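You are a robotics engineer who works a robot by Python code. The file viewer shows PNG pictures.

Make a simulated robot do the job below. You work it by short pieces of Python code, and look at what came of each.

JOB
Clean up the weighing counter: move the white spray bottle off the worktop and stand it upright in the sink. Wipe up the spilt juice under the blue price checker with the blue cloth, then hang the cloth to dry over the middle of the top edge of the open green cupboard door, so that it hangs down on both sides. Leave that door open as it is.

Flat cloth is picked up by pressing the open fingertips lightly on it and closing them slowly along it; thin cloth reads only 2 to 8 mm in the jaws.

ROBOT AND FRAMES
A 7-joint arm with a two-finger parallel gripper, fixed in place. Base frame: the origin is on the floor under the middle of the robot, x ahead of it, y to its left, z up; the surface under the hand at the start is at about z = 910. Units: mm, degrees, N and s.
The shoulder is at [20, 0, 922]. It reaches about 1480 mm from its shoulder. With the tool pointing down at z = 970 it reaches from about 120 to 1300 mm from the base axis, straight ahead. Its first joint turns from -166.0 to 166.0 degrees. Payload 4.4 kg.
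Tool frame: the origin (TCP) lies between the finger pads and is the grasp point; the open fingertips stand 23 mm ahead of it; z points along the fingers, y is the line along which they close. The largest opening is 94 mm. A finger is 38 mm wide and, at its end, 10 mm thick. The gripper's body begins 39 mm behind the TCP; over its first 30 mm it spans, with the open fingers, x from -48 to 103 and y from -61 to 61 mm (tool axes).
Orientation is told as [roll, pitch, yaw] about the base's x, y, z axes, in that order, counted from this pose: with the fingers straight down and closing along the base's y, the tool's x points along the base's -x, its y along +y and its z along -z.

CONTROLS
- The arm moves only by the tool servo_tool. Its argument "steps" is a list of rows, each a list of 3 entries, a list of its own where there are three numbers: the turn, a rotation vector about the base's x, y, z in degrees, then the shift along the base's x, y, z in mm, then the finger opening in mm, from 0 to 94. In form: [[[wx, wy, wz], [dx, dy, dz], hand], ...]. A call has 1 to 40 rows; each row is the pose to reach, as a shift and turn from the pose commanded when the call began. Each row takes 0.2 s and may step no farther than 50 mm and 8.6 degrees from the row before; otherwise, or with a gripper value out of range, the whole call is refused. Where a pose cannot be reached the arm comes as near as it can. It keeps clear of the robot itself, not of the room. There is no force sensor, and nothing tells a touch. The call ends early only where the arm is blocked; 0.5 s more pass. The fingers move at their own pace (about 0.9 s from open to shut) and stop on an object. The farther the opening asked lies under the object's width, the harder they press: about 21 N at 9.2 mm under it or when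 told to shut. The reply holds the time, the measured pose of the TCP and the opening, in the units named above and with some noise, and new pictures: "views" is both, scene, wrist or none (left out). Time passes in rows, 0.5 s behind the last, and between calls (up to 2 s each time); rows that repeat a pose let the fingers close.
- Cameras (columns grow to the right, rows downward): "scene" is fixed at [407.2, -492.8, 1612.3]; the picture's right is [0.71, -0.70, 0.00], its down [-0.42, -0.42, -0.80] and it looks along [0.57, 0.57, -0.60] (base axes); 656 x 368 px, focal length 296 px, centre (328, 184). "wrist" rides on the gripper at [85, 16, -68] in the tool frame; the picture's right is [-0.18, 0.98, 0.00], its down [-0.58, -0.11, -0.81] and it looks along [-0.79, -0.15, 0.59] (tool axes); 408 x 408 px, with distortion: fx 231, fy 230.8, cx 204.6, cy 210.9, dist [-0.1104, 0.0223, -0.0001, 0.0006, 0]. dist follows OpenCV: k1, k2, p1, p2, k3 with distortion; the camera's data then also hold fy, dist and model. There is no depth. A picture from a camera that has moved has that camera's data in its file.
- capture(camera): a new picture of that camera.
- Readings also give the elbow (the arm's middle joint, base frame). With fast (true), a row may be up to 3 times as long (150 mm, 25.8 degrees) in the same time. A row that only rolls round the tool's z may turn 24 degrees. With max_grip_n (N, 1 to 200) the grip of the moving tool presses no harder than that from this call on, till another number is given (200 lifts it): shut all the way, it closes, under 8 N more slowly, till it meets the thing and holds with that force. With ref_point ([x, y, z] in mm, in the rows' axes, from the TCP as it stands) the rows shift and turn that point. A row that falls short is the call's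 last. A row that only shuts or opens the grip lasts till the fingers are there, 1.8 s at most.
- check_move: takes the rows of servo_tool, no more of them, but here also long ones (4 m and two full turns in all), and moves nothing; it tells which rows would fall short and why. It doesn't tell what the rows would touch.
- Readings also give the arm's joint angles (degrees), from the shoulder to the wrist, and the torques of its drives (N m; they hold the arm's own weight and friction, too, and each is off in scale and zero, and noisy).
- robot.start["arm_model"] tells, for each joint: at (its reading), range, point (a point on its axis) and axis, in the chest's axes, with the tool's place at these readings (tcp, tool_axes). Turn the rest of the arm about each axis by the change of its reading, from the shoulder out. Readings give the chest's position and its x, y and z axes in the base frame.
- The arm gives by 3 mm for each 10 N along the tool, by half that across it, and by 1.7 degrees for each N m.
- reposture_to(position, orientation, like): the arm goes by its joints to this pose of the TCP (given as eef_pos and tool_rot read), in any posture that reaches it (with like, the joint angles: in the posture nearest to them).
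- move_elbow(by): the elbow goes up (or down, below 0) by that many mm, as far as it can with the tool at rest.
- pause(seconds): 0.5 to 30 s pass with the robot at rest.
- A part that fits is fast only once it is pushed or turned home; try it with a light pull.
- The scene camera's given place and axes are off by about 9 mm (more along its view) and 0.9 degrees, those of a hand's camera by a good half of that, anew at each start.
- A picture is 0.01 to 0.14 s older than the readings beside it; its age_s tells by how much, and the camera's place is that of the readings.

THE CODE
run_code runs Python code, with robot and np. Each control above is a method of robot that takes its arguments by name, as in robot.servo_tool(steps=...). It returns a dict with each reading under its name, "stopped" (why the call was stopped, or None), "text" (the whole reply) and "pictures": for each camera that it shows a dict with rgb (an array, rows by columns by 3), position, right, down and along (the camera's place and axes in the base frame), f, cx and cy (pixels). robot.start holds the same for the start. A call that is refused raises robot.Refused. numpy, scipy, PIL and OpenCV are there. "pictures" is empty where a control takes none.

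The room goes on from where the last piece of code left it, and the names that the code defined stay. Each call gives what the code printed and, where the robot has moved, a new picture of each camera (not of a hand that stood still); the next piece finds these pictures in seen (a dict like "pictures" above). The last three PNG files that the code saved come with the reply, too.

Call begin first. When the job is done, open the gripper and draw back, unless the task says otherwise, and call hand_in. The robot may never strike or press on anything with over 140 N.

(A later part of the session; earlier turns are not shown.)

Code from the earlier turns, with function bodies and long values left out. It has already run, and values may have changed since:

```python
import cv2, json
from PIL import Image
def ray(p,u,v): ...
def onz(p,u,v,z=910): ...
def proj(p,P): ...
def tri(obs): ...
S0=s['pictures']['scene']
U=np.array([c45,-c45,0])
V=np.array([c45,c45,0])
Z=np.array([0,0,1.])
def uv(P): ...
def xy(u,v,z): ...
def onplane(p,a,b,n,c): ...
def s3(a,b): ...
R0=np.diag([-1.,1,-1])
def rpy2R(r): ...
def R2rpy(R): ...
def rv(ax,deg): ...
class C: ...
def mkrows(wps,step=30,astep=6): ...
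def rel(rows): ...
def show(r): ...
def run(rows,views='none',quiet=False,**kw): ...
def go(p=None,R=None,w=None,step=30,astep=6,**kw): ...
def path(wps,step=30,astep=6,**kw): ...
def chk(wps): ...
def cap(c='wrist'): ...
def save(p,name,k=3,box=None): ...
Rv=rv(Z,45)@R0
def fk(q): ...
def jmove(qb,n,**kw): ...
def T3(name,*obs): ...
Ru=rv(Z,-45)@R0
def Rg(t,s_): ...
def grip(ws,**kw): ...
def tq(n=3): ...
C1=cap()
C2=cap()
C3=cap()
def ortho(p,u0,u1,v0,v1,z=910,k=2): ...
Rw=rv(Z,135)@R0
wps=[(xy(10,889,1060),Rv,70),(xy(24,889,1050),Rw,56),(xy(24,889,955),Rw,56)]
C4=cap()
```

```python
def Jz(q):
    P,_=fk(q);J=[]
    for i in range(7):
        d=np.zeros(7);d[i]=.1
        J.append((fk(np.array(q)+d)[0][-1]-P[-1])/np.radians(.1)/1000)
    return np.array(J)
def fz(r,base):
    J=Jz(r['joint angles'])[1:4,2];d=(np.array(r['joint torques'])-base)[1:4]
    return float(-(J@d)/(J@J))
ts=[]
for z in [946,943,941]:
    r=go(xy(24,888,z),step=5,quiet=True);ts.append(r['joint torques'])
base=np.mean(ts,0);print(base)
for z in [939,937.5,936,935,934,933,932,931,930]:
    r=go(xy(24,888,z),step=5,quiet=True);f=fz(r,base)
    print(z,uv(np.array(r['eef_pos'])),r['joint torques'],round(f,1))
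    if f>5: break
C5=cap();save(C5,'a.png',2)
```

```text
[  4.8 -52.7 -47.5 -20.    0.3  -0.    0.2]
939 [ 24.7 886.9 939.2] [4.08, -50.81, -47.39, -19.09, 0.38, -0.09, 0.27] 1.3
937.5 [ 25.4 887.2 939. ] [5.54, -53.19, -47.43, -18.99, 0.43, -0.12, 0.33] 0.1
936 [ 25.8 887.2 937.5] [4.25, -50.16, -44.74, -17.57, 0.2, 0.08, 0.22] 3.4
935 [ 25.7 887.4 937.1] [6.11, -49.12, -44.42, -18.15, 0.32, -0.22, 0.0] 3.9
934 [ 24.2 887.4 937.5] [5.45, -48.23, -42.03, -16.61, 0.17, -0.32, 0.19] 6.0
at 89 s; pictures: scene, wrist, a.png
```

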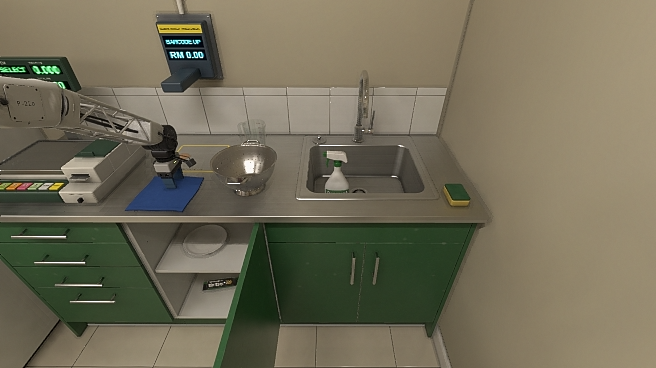

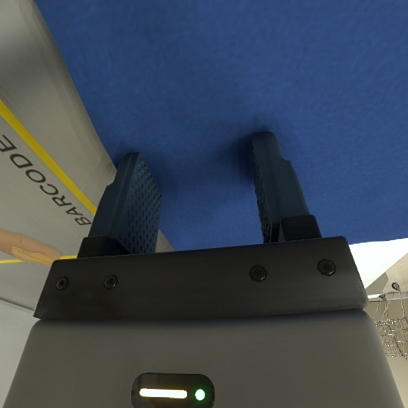

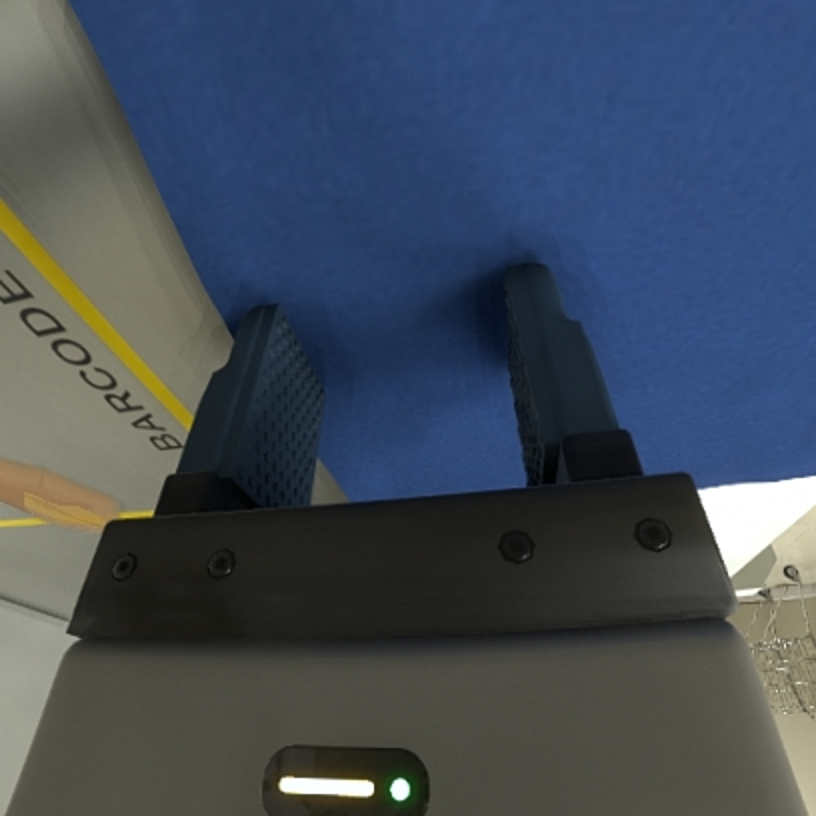

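```python
r=grip(list(np.linspace(52,28,7)));print(fz(r,base))
save(cap(),'a.png',2)
r=grip(list(np.linspace(24,0,7))+[0,0,0]);print(fz(r,base))
save(cap(),'b.png',2);save(cap('scene'),'c.png',8,(110,120,240,225))
```

```text
t 92.2 uvz [ 24.3 887.9 937.5] cmd [ 24. 888. 934.] rot [-0.2, -0.1, 134.9] w 27.5 stopped None
   q [-44.3, 10.3, 37.3, 79.1, 0.2, 53.1, -90.7] tq [3.63, -46.01, -42.29, -17.45, 0.14, -0.06, 0.35] elbow [  20.   359.1 1447.6]
6.714315221507132
t 100.6 uvz [ 24.3 887.8 937.6] cmd [ 24. 888. 934.] rot [-0.3, -0.2, 134.9] w 8.7 stopped None
   q [-44.3, 10.3, 37.3, 79.1, 0.2, 53.1, -90.8] tq [3.95, -46.16, -41.63, -16.77, 0.29, -0.19, 0.22] elbow [  17.5  356.5 1448.8]
7.1637426894219525
at 101 s; pictures: scene, wrist, a.png, b.png, c.png
```

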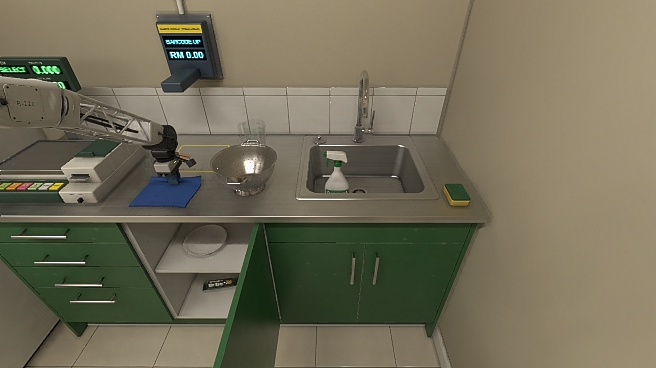

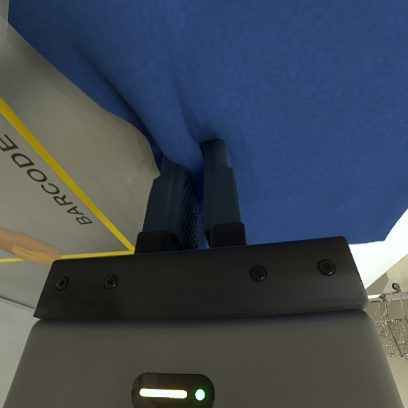

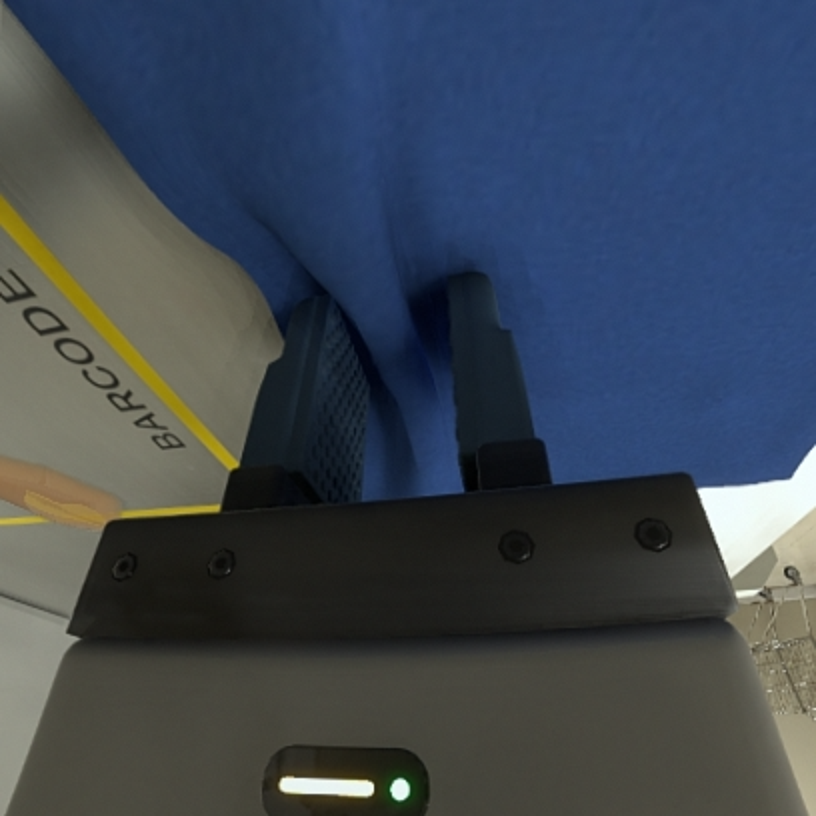

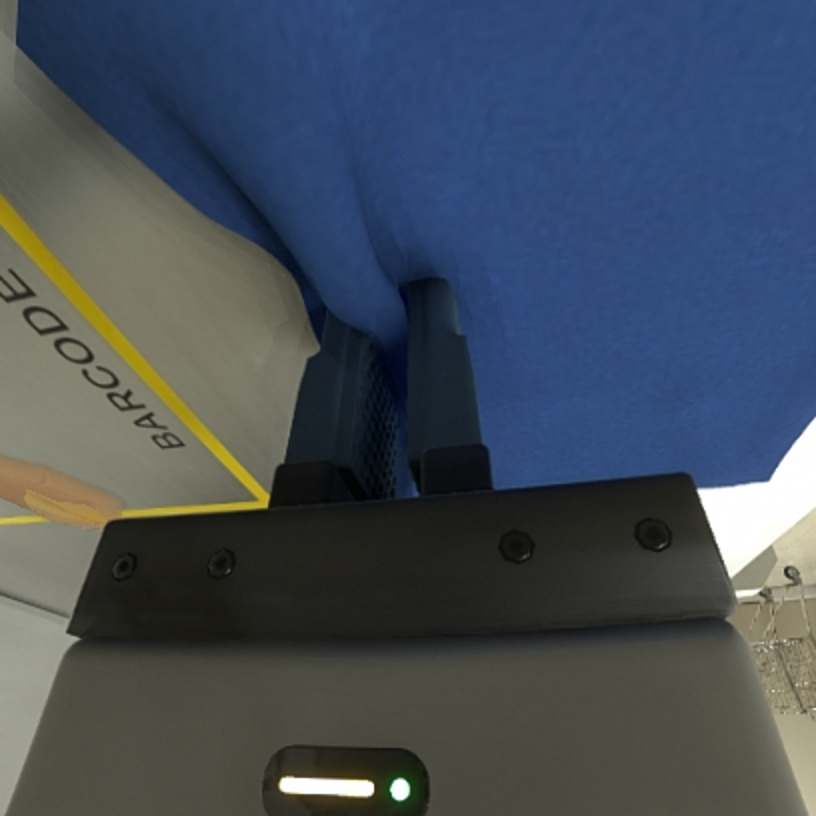

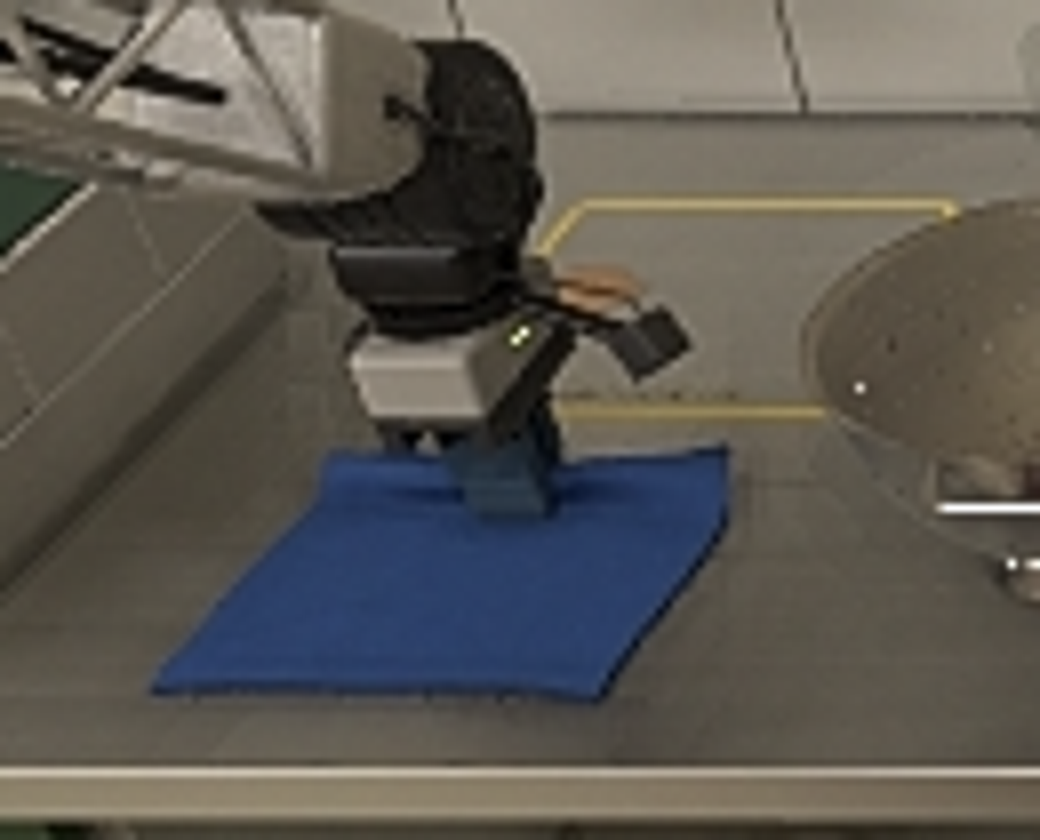

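```python
path([(xy(24,892,950),None,0),(xy(-30,970,952),None,0),(xy(-45,1015,950),rv(U,8)@Rw,0)],step=10)
save(cap(),'b.png',2);save(cap('scene'),'c.png',8,(110,100,240,215))
```

```text
t 104.5 uvz [ -44.1 1014.6  950. ] cmd [ -45. 1015.  950.] rot [-7.9, -0.1, 135.0] w 7.5 stopped None
   q [-48.4, 20.1, 33.2, 67.5, -0.5, 51.1, -86.3] tq [4.43, -61.98, -50.7, -20.76, 0.51, -0.33, 0.21] elbow [ -11.2  429.3 1406.2]
at 105 s; pictures: scene, wrist, b.png, c.png
```

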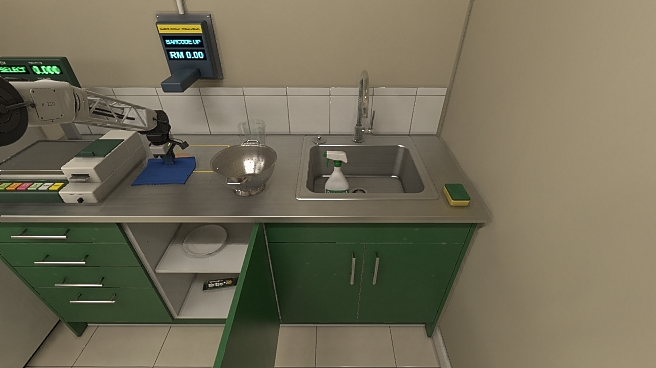

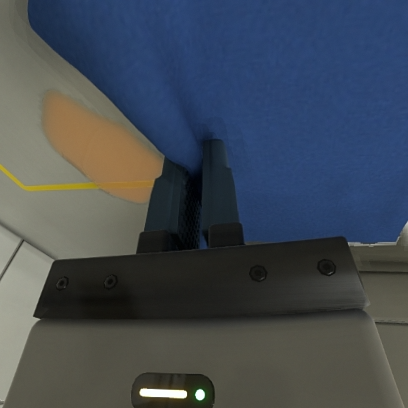

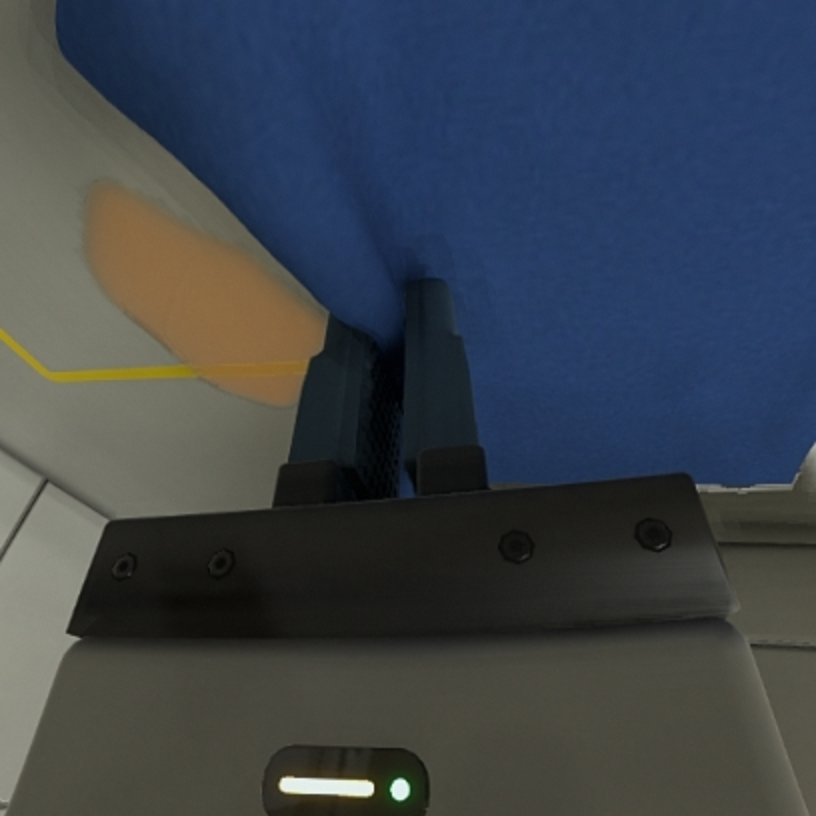

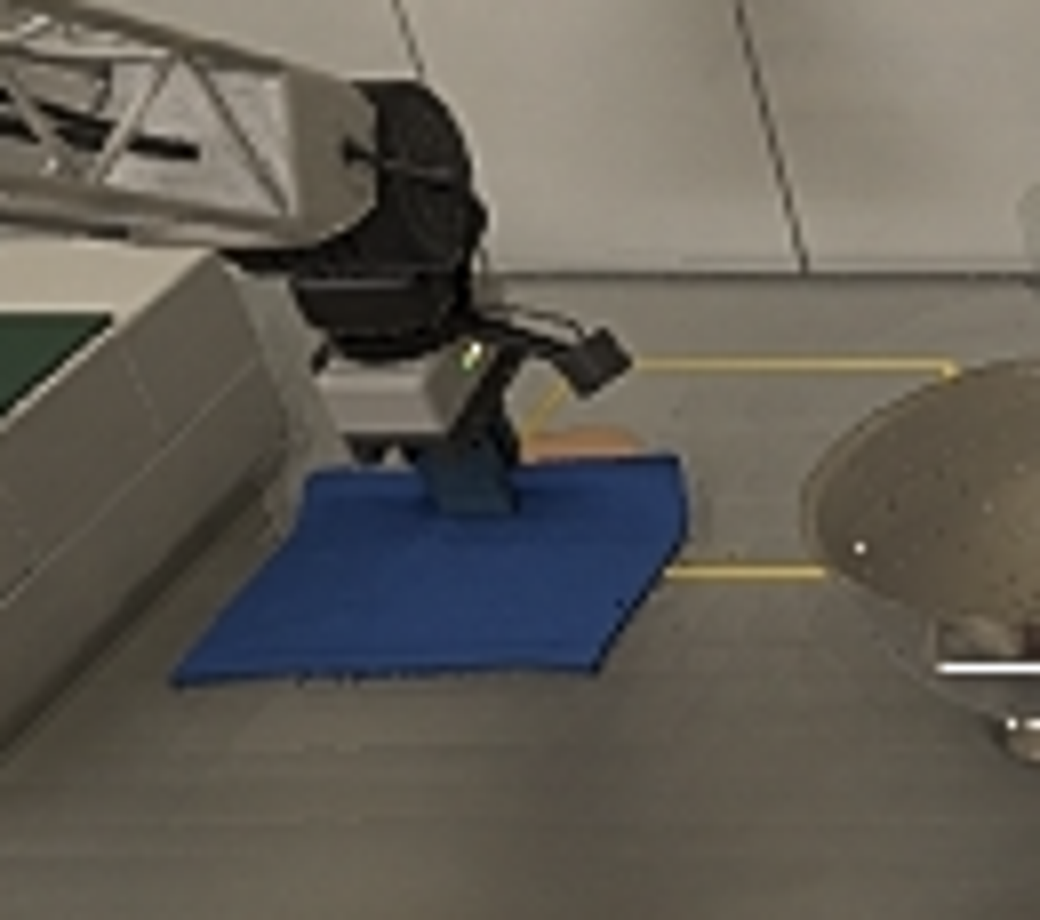

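```python
RW=rv(U,14)@Rw
ts=[]
for z in [950,947,945]:
    r=go(xy(-45,1018,z),RW,step=5,quiet=True);ts.append(r['joint torques'])
base=np.mean(ts,0)
for z in [942,940.5,939,938,937,936,935]:
    r=go(xy(-45,1018,z),step=5,quiet=True);f=fz(r,base)
    print(z,uv(np.array(r['eef_pos'])),r['width'],round(f,1))
    if f>3.5: break
zw=z
r=go(xy(-45,1090,zw),step=6)
P,_=fk(r['joint angles']);print(uv(P[4]),uv(P[5]))
save(cap(),'b.png',2);save(cap('scene'),'c.png',6,(110,50,240,215))
```

```text
942 [ -46.  1016.8  942.3] 6.9 -0.6
940.5 [ -44.3 1017.1  939.9] 6.9 0.9
939 [ -43.6 1016.2  938.9] 6.9 1.2
938 [ -44.8 1016.3  938.6] 6.8 1.4
937 [ -44.9 1016.3  938.4] 6.8 4.8
t 111.5 uvz [ -45.2 1088.9  940.6] cmd [ -45. 1090.  937.] rot [-13.9, -0.2, 134.9] w 7.0 stopped None
   q [-48.2, 26.4, 31.3, 60.8, -0.8, 47.7, -86.2] tq [5.04, -63.39, -49.39, -21.0, 0.35, -0.5, 0.16] elbow [ -12.1  475.  1365.7]
[ -22.7  674.1 1312.7] [ -43.5 1046.5 1110.3]
at 112 s; pictures: scene, wrist, b.png, c.png
```

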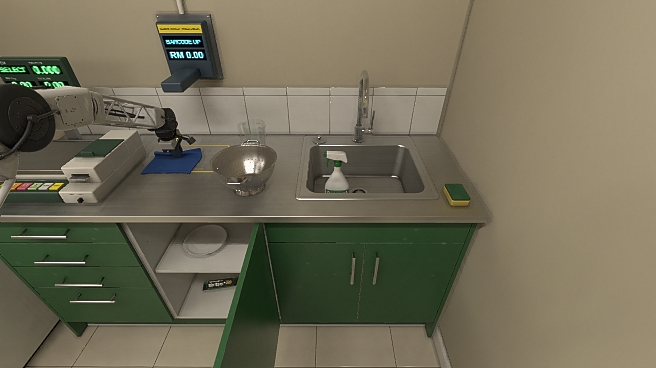

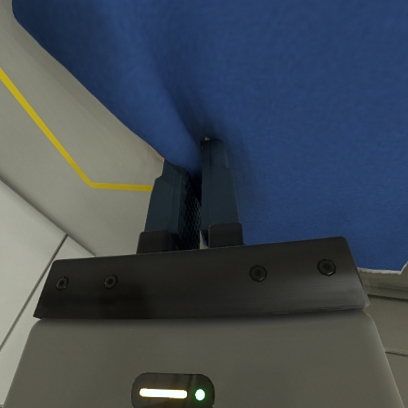

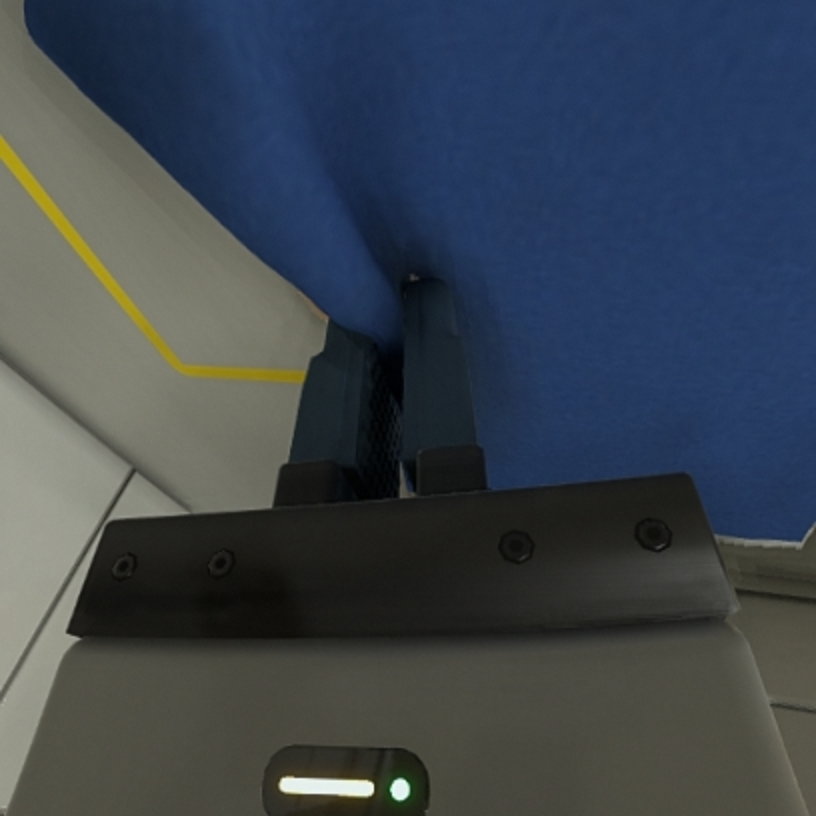

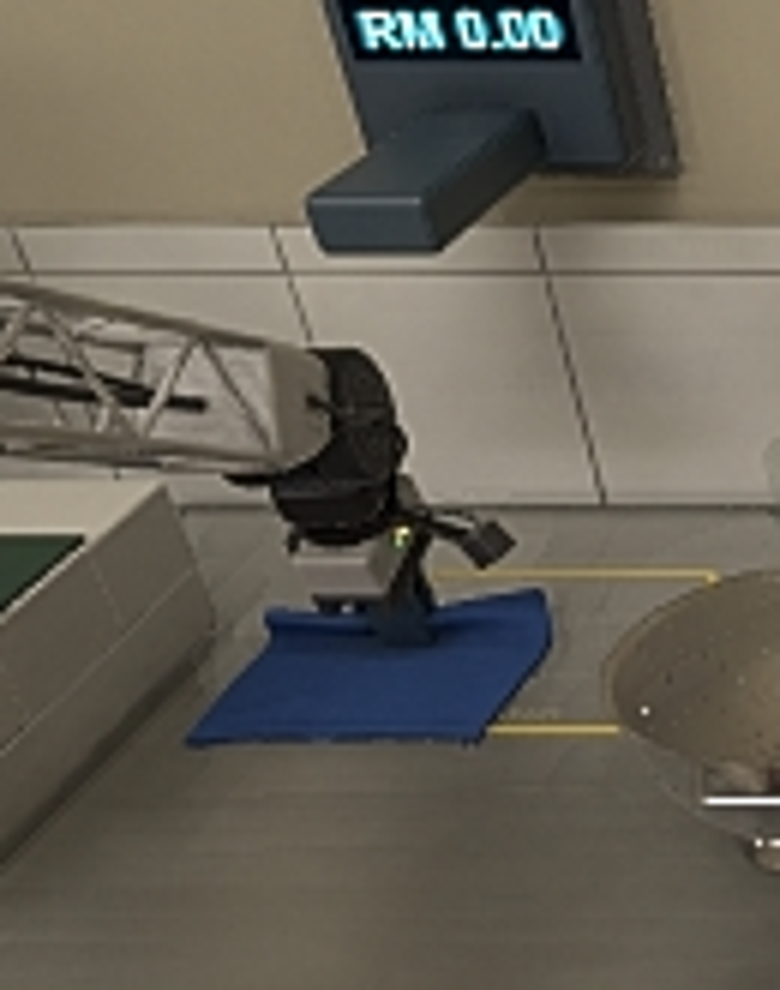

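```python
r=go(xy(-45,1155,zw),step=6);print(fz(r,base))
save(cap('scene'),'a.png',6,(110,50,240,215))
path([(xy(-45,1155,944),None,0),(xy(-70,1010,946),None,0)],step=8)
save(cap(),'b.png',2);save(cap('scene'),'c.png',8,(110,100,240,215))
```

```text
t 114.1 uvz [ -44.3 1153.6  938.8] cmd [ -45. 1155.  937.] rot [-13.9, -0.2, 135.0] w 7.0 stopped None
   q [-48.1, 33.9, 27.3, 53.0, -0.7, 51.8, -86.5] tq [4.6, -67.01, -48.14, -20.99, 0.16, -0.53, 0.19] elbow [ -12.8  522.2 1322.5]
-1.8259886080270882
t 118.6 uvz [ -70.1 1009.7  945.1] cmd [ -70. 1010.  946.] rot [-14.0, -0.2, 134.9] w 7.2 stopped None
   q [-50.0, 17.1, 36.6, 68.3, -1.5, 44.0, -83.9] tq [3.03, -60.21, -49.33, -21.95, 0.3, -0.46, 0.28] elbow [ -23.1  412.  1403.9]
at 119 s; pictures: scene, wrist, a.png, b.png, c.png
```

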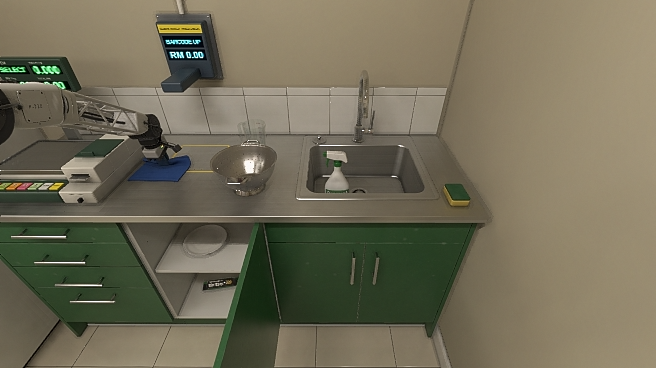

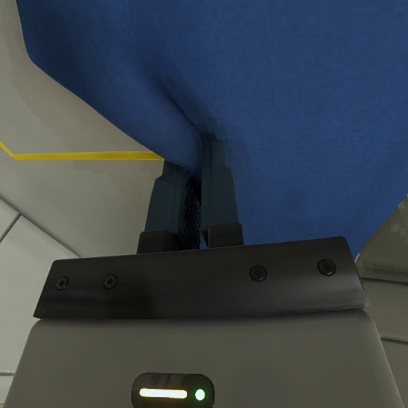

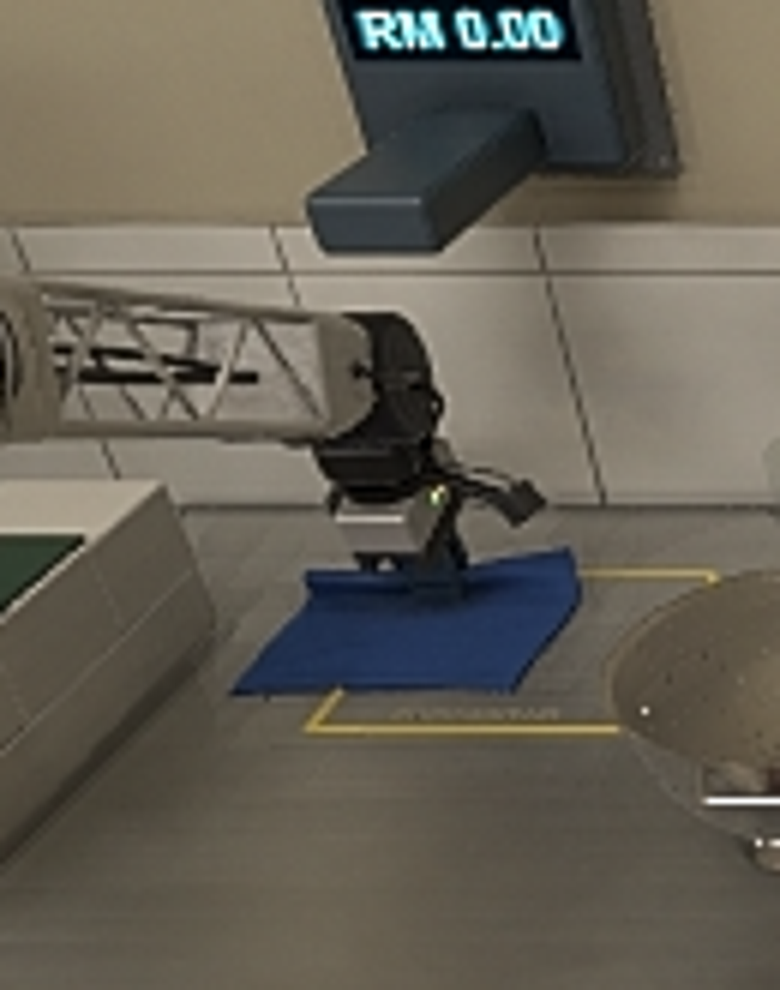

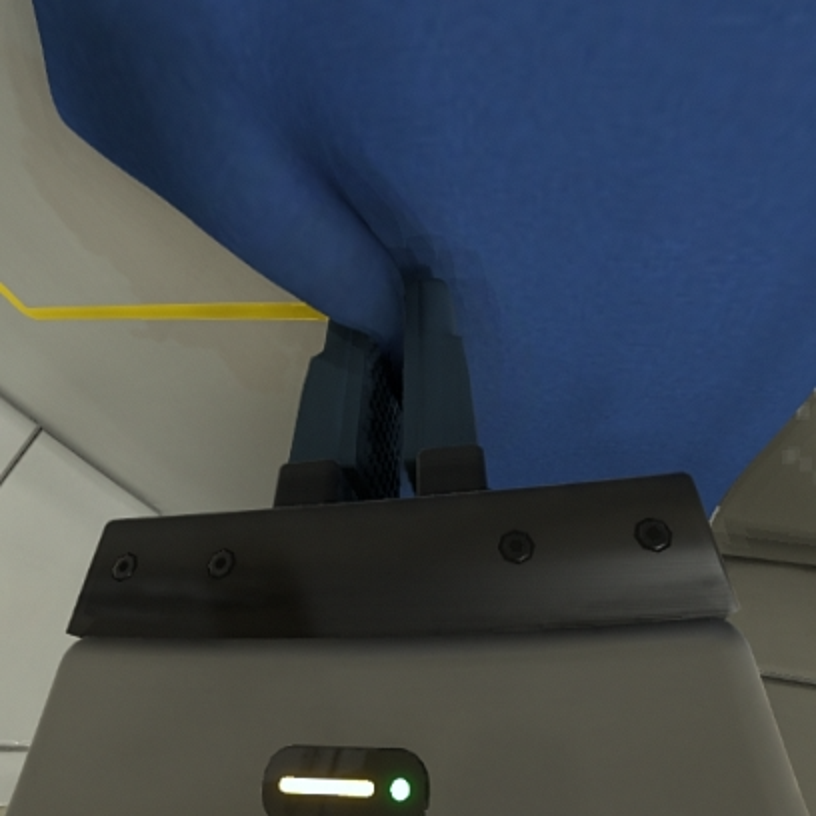

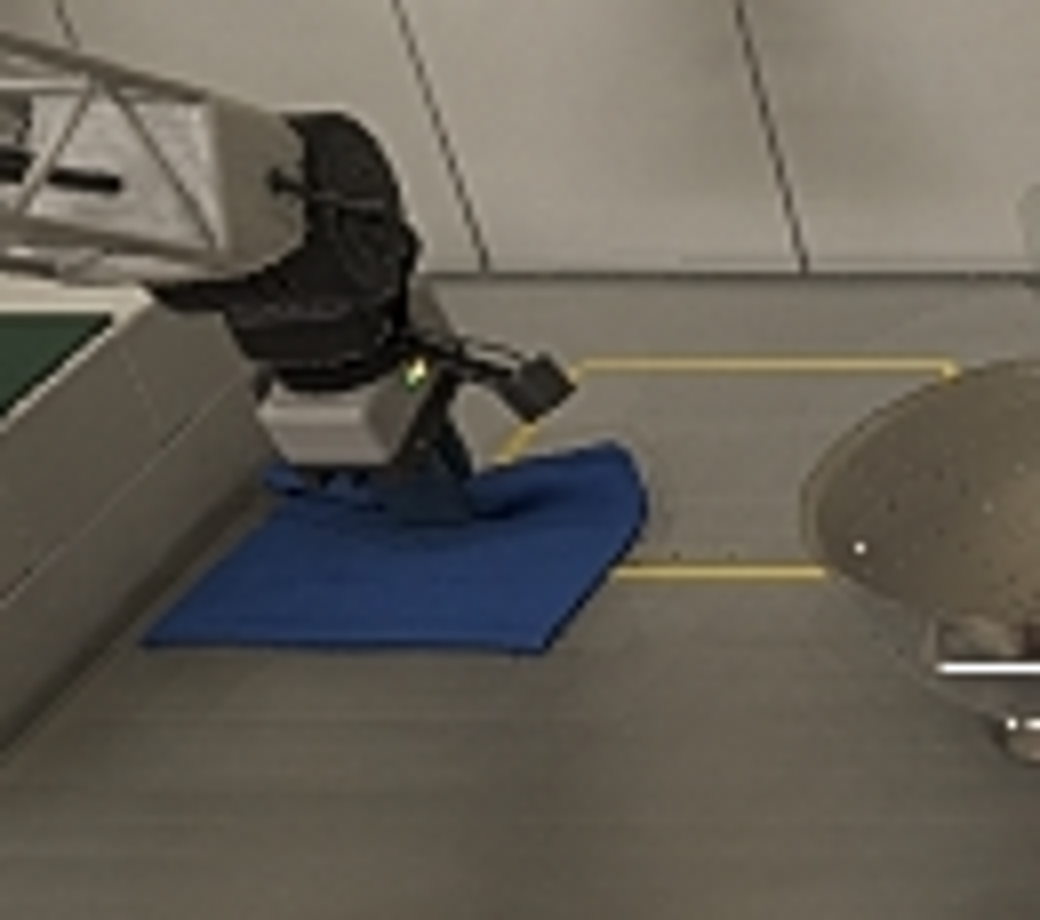

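```python
for u in (-80,-55,-30,-5):
    path([(xy(u,1015,945),None,0),(xy(u,1022,936.5),None,0)],step=8,quiet=True)
    r=go(xy(u,1152,936.5),step=8)
    path([(xy(u,1152,944),None,0),(xy(u,1015,945),None,0)],step=12,quiet=True)
go(xy(-20,975,950),step=10)
E1=cap();save(E1,'b.png',2);save(cap('scene'),'c.png',8,(110,100,240,215))
```

```text
t 123.7 uvz [ -79.7 1150.1  940. ] cmd [ -80.  1152.   936.5] rot [-14.0, -0.3, 134.9] w 7.1 stopped None
   q [-49.9, 33.3, 28.6, 52.0, -1.2, 52.0, -84.4] tq [3.62, -66.75, -48.21, -20.51, 0.22, -0.43, 0.2] elbow [ -30.7  517.5 1320.1]
t 132.1 uvz [ -53.  1150.   939.5] cmd [ -55.  1152.   936.5] rot [-14.0, -0.2, 134.9] w 7.2 stopped None
   q [-48.5, 33.3, 28.1, 52.8, -0.8, 51.7, -85.9] tq [5.81, -68.9, -50.23, -21.43, 0.34, -0.35, 0.11] elbow [ -18.2  517.7 1319.4]
t 140.5 uvz [ -31.8 1149.3  940. ] cmd [ -30.  1152.   936.5] rot [-14.0, -0.2, 135.0] w 7.0 stopped None
   q [-47.3, 33.4, 27.7, 53.4, -0.5, 51.5, -87.4] tq [5.27, -68.48, -48.11, -20.08, 0.27, -0.83, 0.28] elbow [  -4.5  519.  1325.3]
t 149.0 uvz [  -4.9 1149.1  939.6] cmd [  -5.  1152.   936.5] rot [-14.0, -0.3, 135.0] w 7.1 stopped None
   q [-45.9, 32.9, 28.7, 52.8, 0.0, 51.7, -89.0] tq [3.51, -64.47, -47.25, -19.01, 0.36, -0.92, 0.33] elbow [   7.2  517.  1323.8]
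t 153.3 uvz [-19.4 972.3 950.1] cmd [-20. 975. 950.] rot [-14.0, -0.2, 134.9] w 6.9 stopped None
   q [-47.1, 13.4, 37.2, 73.2, -0.5, 42.1, -87.5] tq [4.76, -55.56, -49.09, -20.74, 0.11, -0.27, 0.28] elbow [   0.6  382.9 1427.3]
at 153 s; pictures: scene, wrist, b.png, c.png
```

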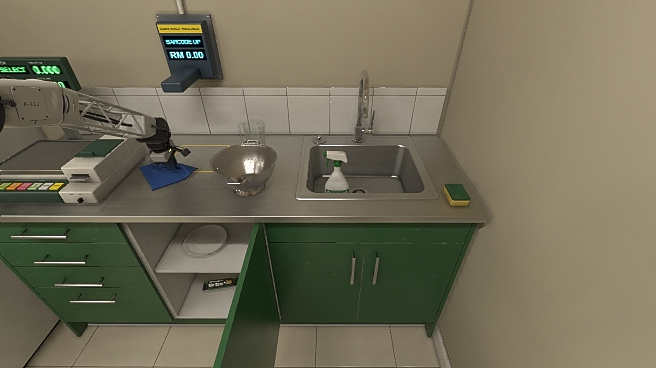

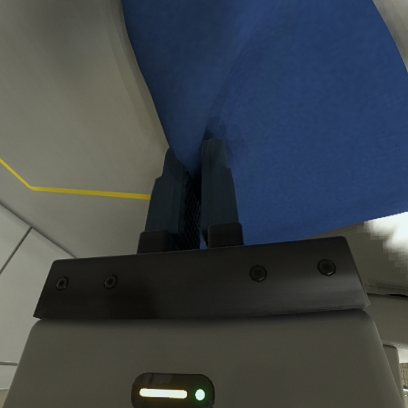

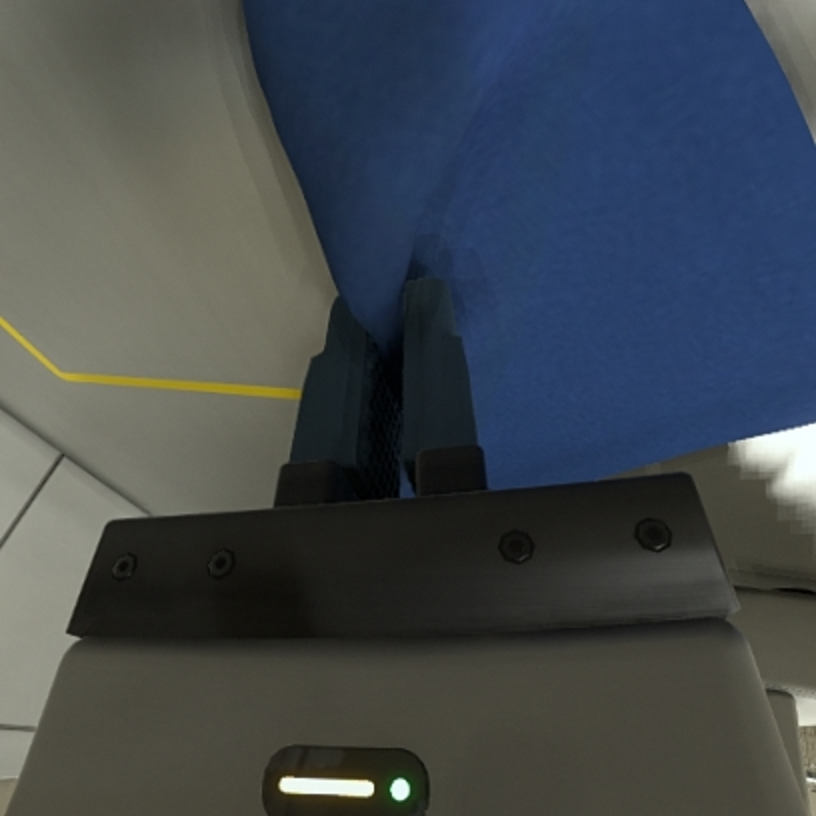

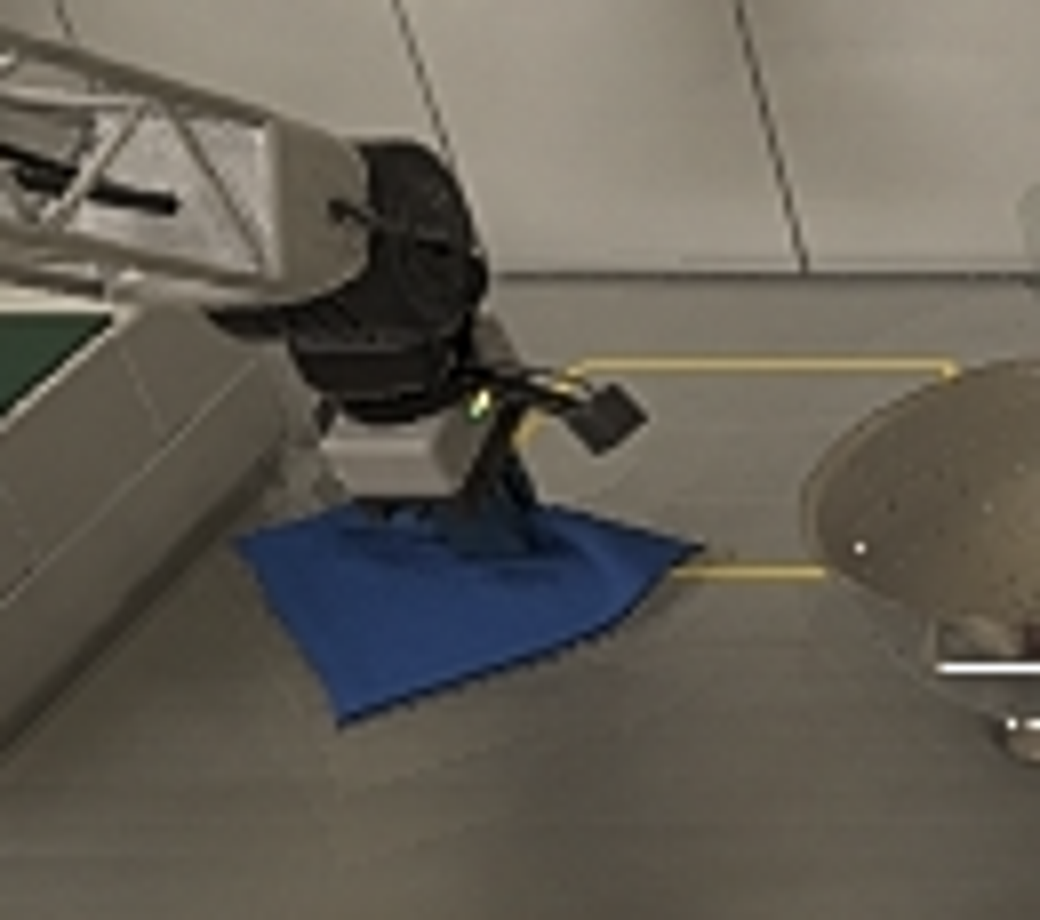

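```python
def boost(im,g=8):
    f=cv2.GaussianBlur(im.astype('f4'),(0,0),2)
    d=(f[...,0]-f[...,1])/(f.sum(2)/3+5)*100
    m=np.median(d[(f.sum(2)>200)&(abs(d)<6)])
    return cv2.applyColorMap(np.clip((d-m)*g*3+100,0,255).astype('u1'),cv2.COLORMAP_VIRIDIS)[...,::-1]
o=ortho(E1,-250,200,780,1250,k=1.5);o2=ortho(cap('scene'),-250,200,780,1250,k=1.5)
Image.fromarray(np.hstack([o,boost(o),o2])).save('a.png')
```

```text
at 153 s; pictures: none, as the robot has not moved
```

View /workdir/runs/start0/a.png

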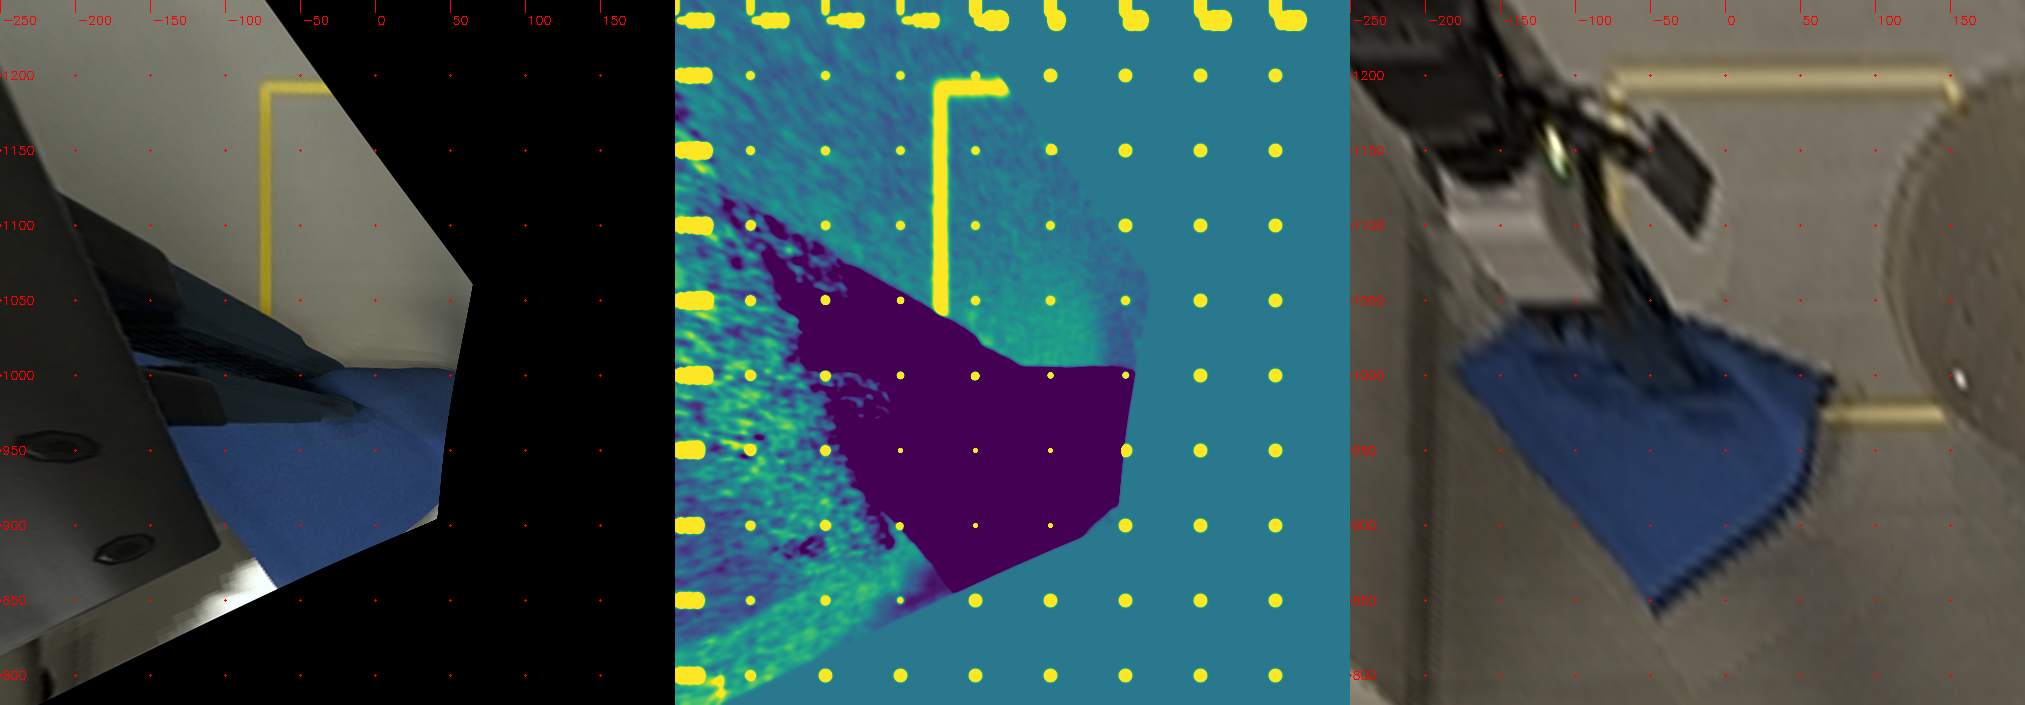

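```python
path([(xy(-15,950,1020),rv(U,8)@Rw,0),(xy(10,880,1130),Rw,0)],step=12)
robot.pause(seconds=1)
E2=cap();save(E2,'b.png',2);save(cap('scene'),'c.png',7,(90,70,240,225))
```

```text
t 157.6 uvz [   9.8  878.1 1128.7] cmd [  10.  880. 1130.] rot [0.1, -0.1, 135.0] w 6.9 stopped None
   q [-45.3, 5.6, 30.4, 77.0, 0.1, 67.1, -89.6] tq [4.72, -47.16, -46.74, -23.14, 0.3, 0.06, 0.03] elbow [  12.9  283.5 1503.6]
at 159 s; pictures: scene, wrist, b.png, c.png
```

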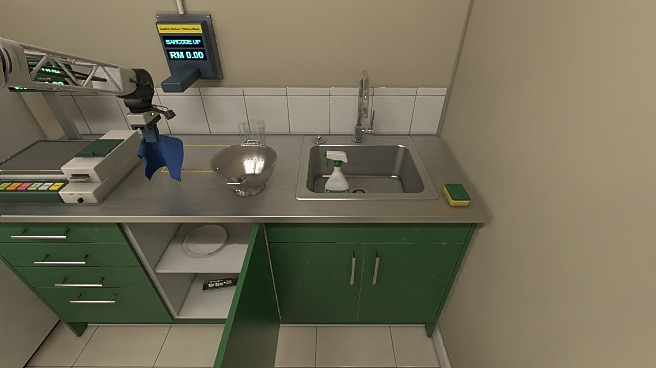

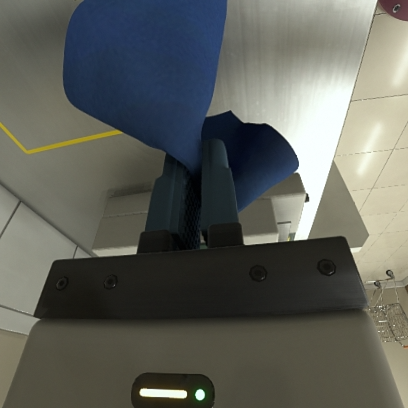

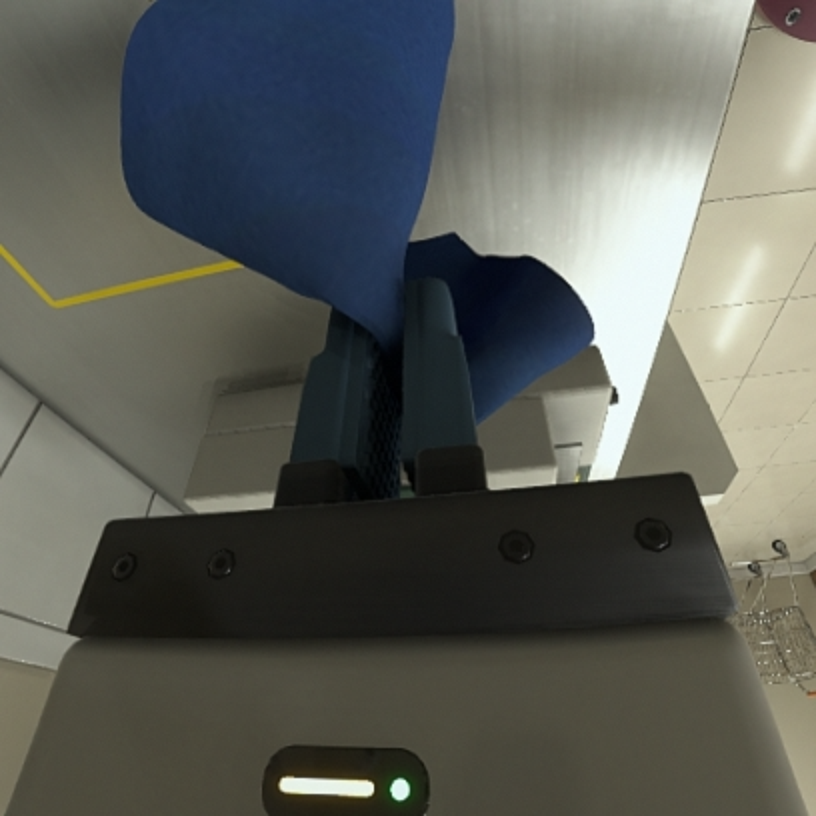

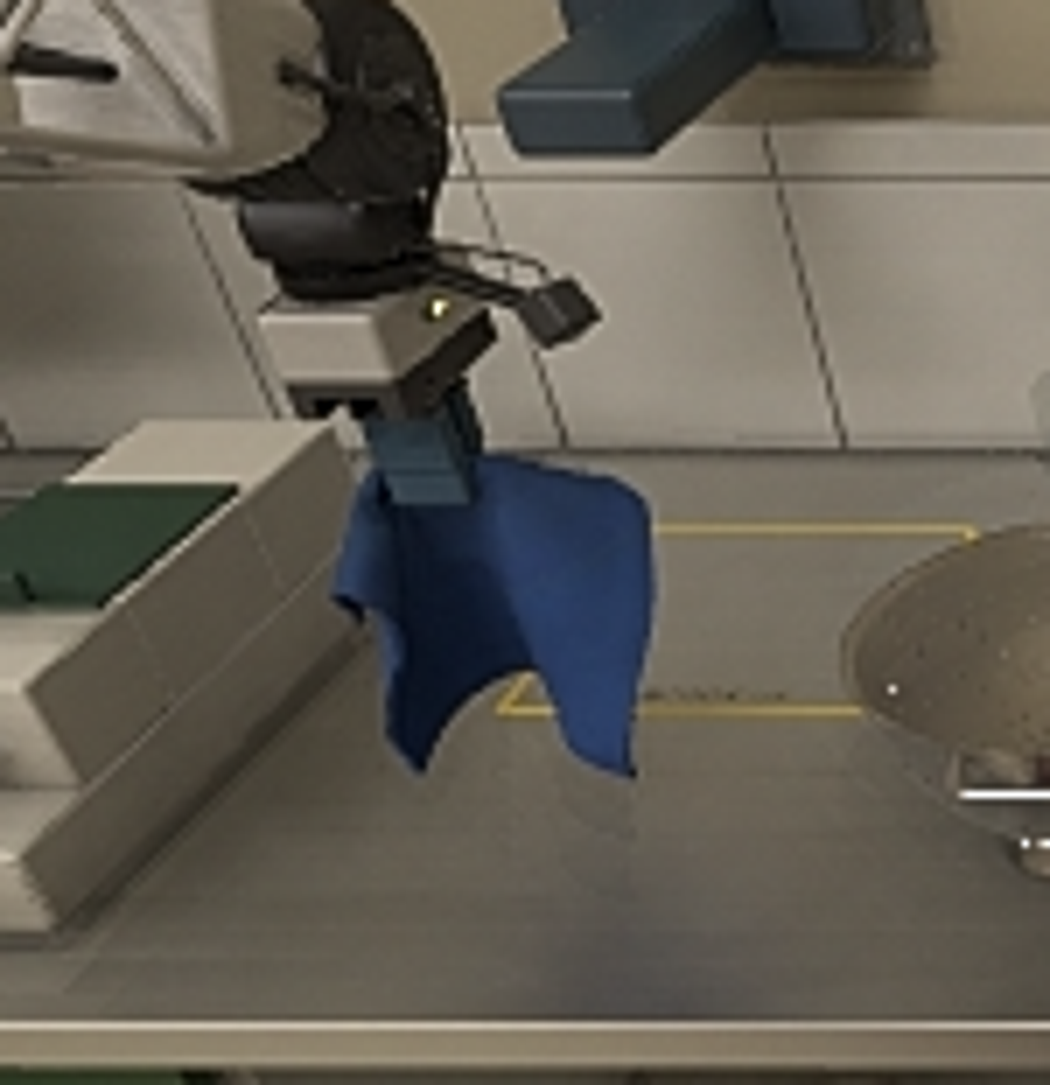

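```python
path([(xy(20,860,1130),rv(Z,100)@R0,0)],step=12)
E3=cap();save(E3,'b.png',3);S3=cap('scene')
def ortho2(p,u0,u1,v0,v1,z=910,k=2):
    uu,vv=np.meshgrid(np.arange(u0,u1,1/k),np.arange(v1,v0,-1/k))
    P=uu[...,None]*U+vv[...,None]*V+z*Z-p['position']
    x,y,zz=P@p['right'],P@p['down'],P@p['along'];x=x/zz;y=y/zz
    r2=x*x+y*y
    if 'dist' in p:
        c=1+p['dist'][0]*r2+p['dist'][1]*r2*r2;x=x*c;y=y*c
    mx=(p['cx']+p['f']*x).astype('f4');my=(p['cy']+p.get('fy',p['f'])*y).astype('f4')
    mx[(zz<0)|(r2>3)]=-10
    return cv2.remap(p['rgb'],mx,my,cv2.INTER_CUBIC)
def avgcap(c='wrist',n=5):
    ps=[cap(c) for _ in range(n)];p=dict(ps[0]);p['rgb']=np.mean([q['rgb'] for q in ps],0).round().astype('u1');return p
E3=avgcap()
B=(-250,200,850,1280)
Image.fromarray(np.hstack([ortho(E3,*B,k=1.5),boost(ortho2(E3,*B,k=1.5)),boost(ortho2(E2,*B,k=1.5))])).save('a.png')
```

```text
t 162.8 uvz [  19.9  859.  1129.9] cmd [  20.  860. 1130.] rot [-0.1, 0.0, 99.8] w 6.8 stopped None
   q [-44.6, 2.6, 32.8, 77.7, 0.0, 66.8, -55.2] tq [3.67, -45.09, -44.62, -20.54, 0.19, 0.02, 0.03] elbow [  15.6  264.5 1505.5]
at 164 s; pictures: scene, wrist, b.png
```

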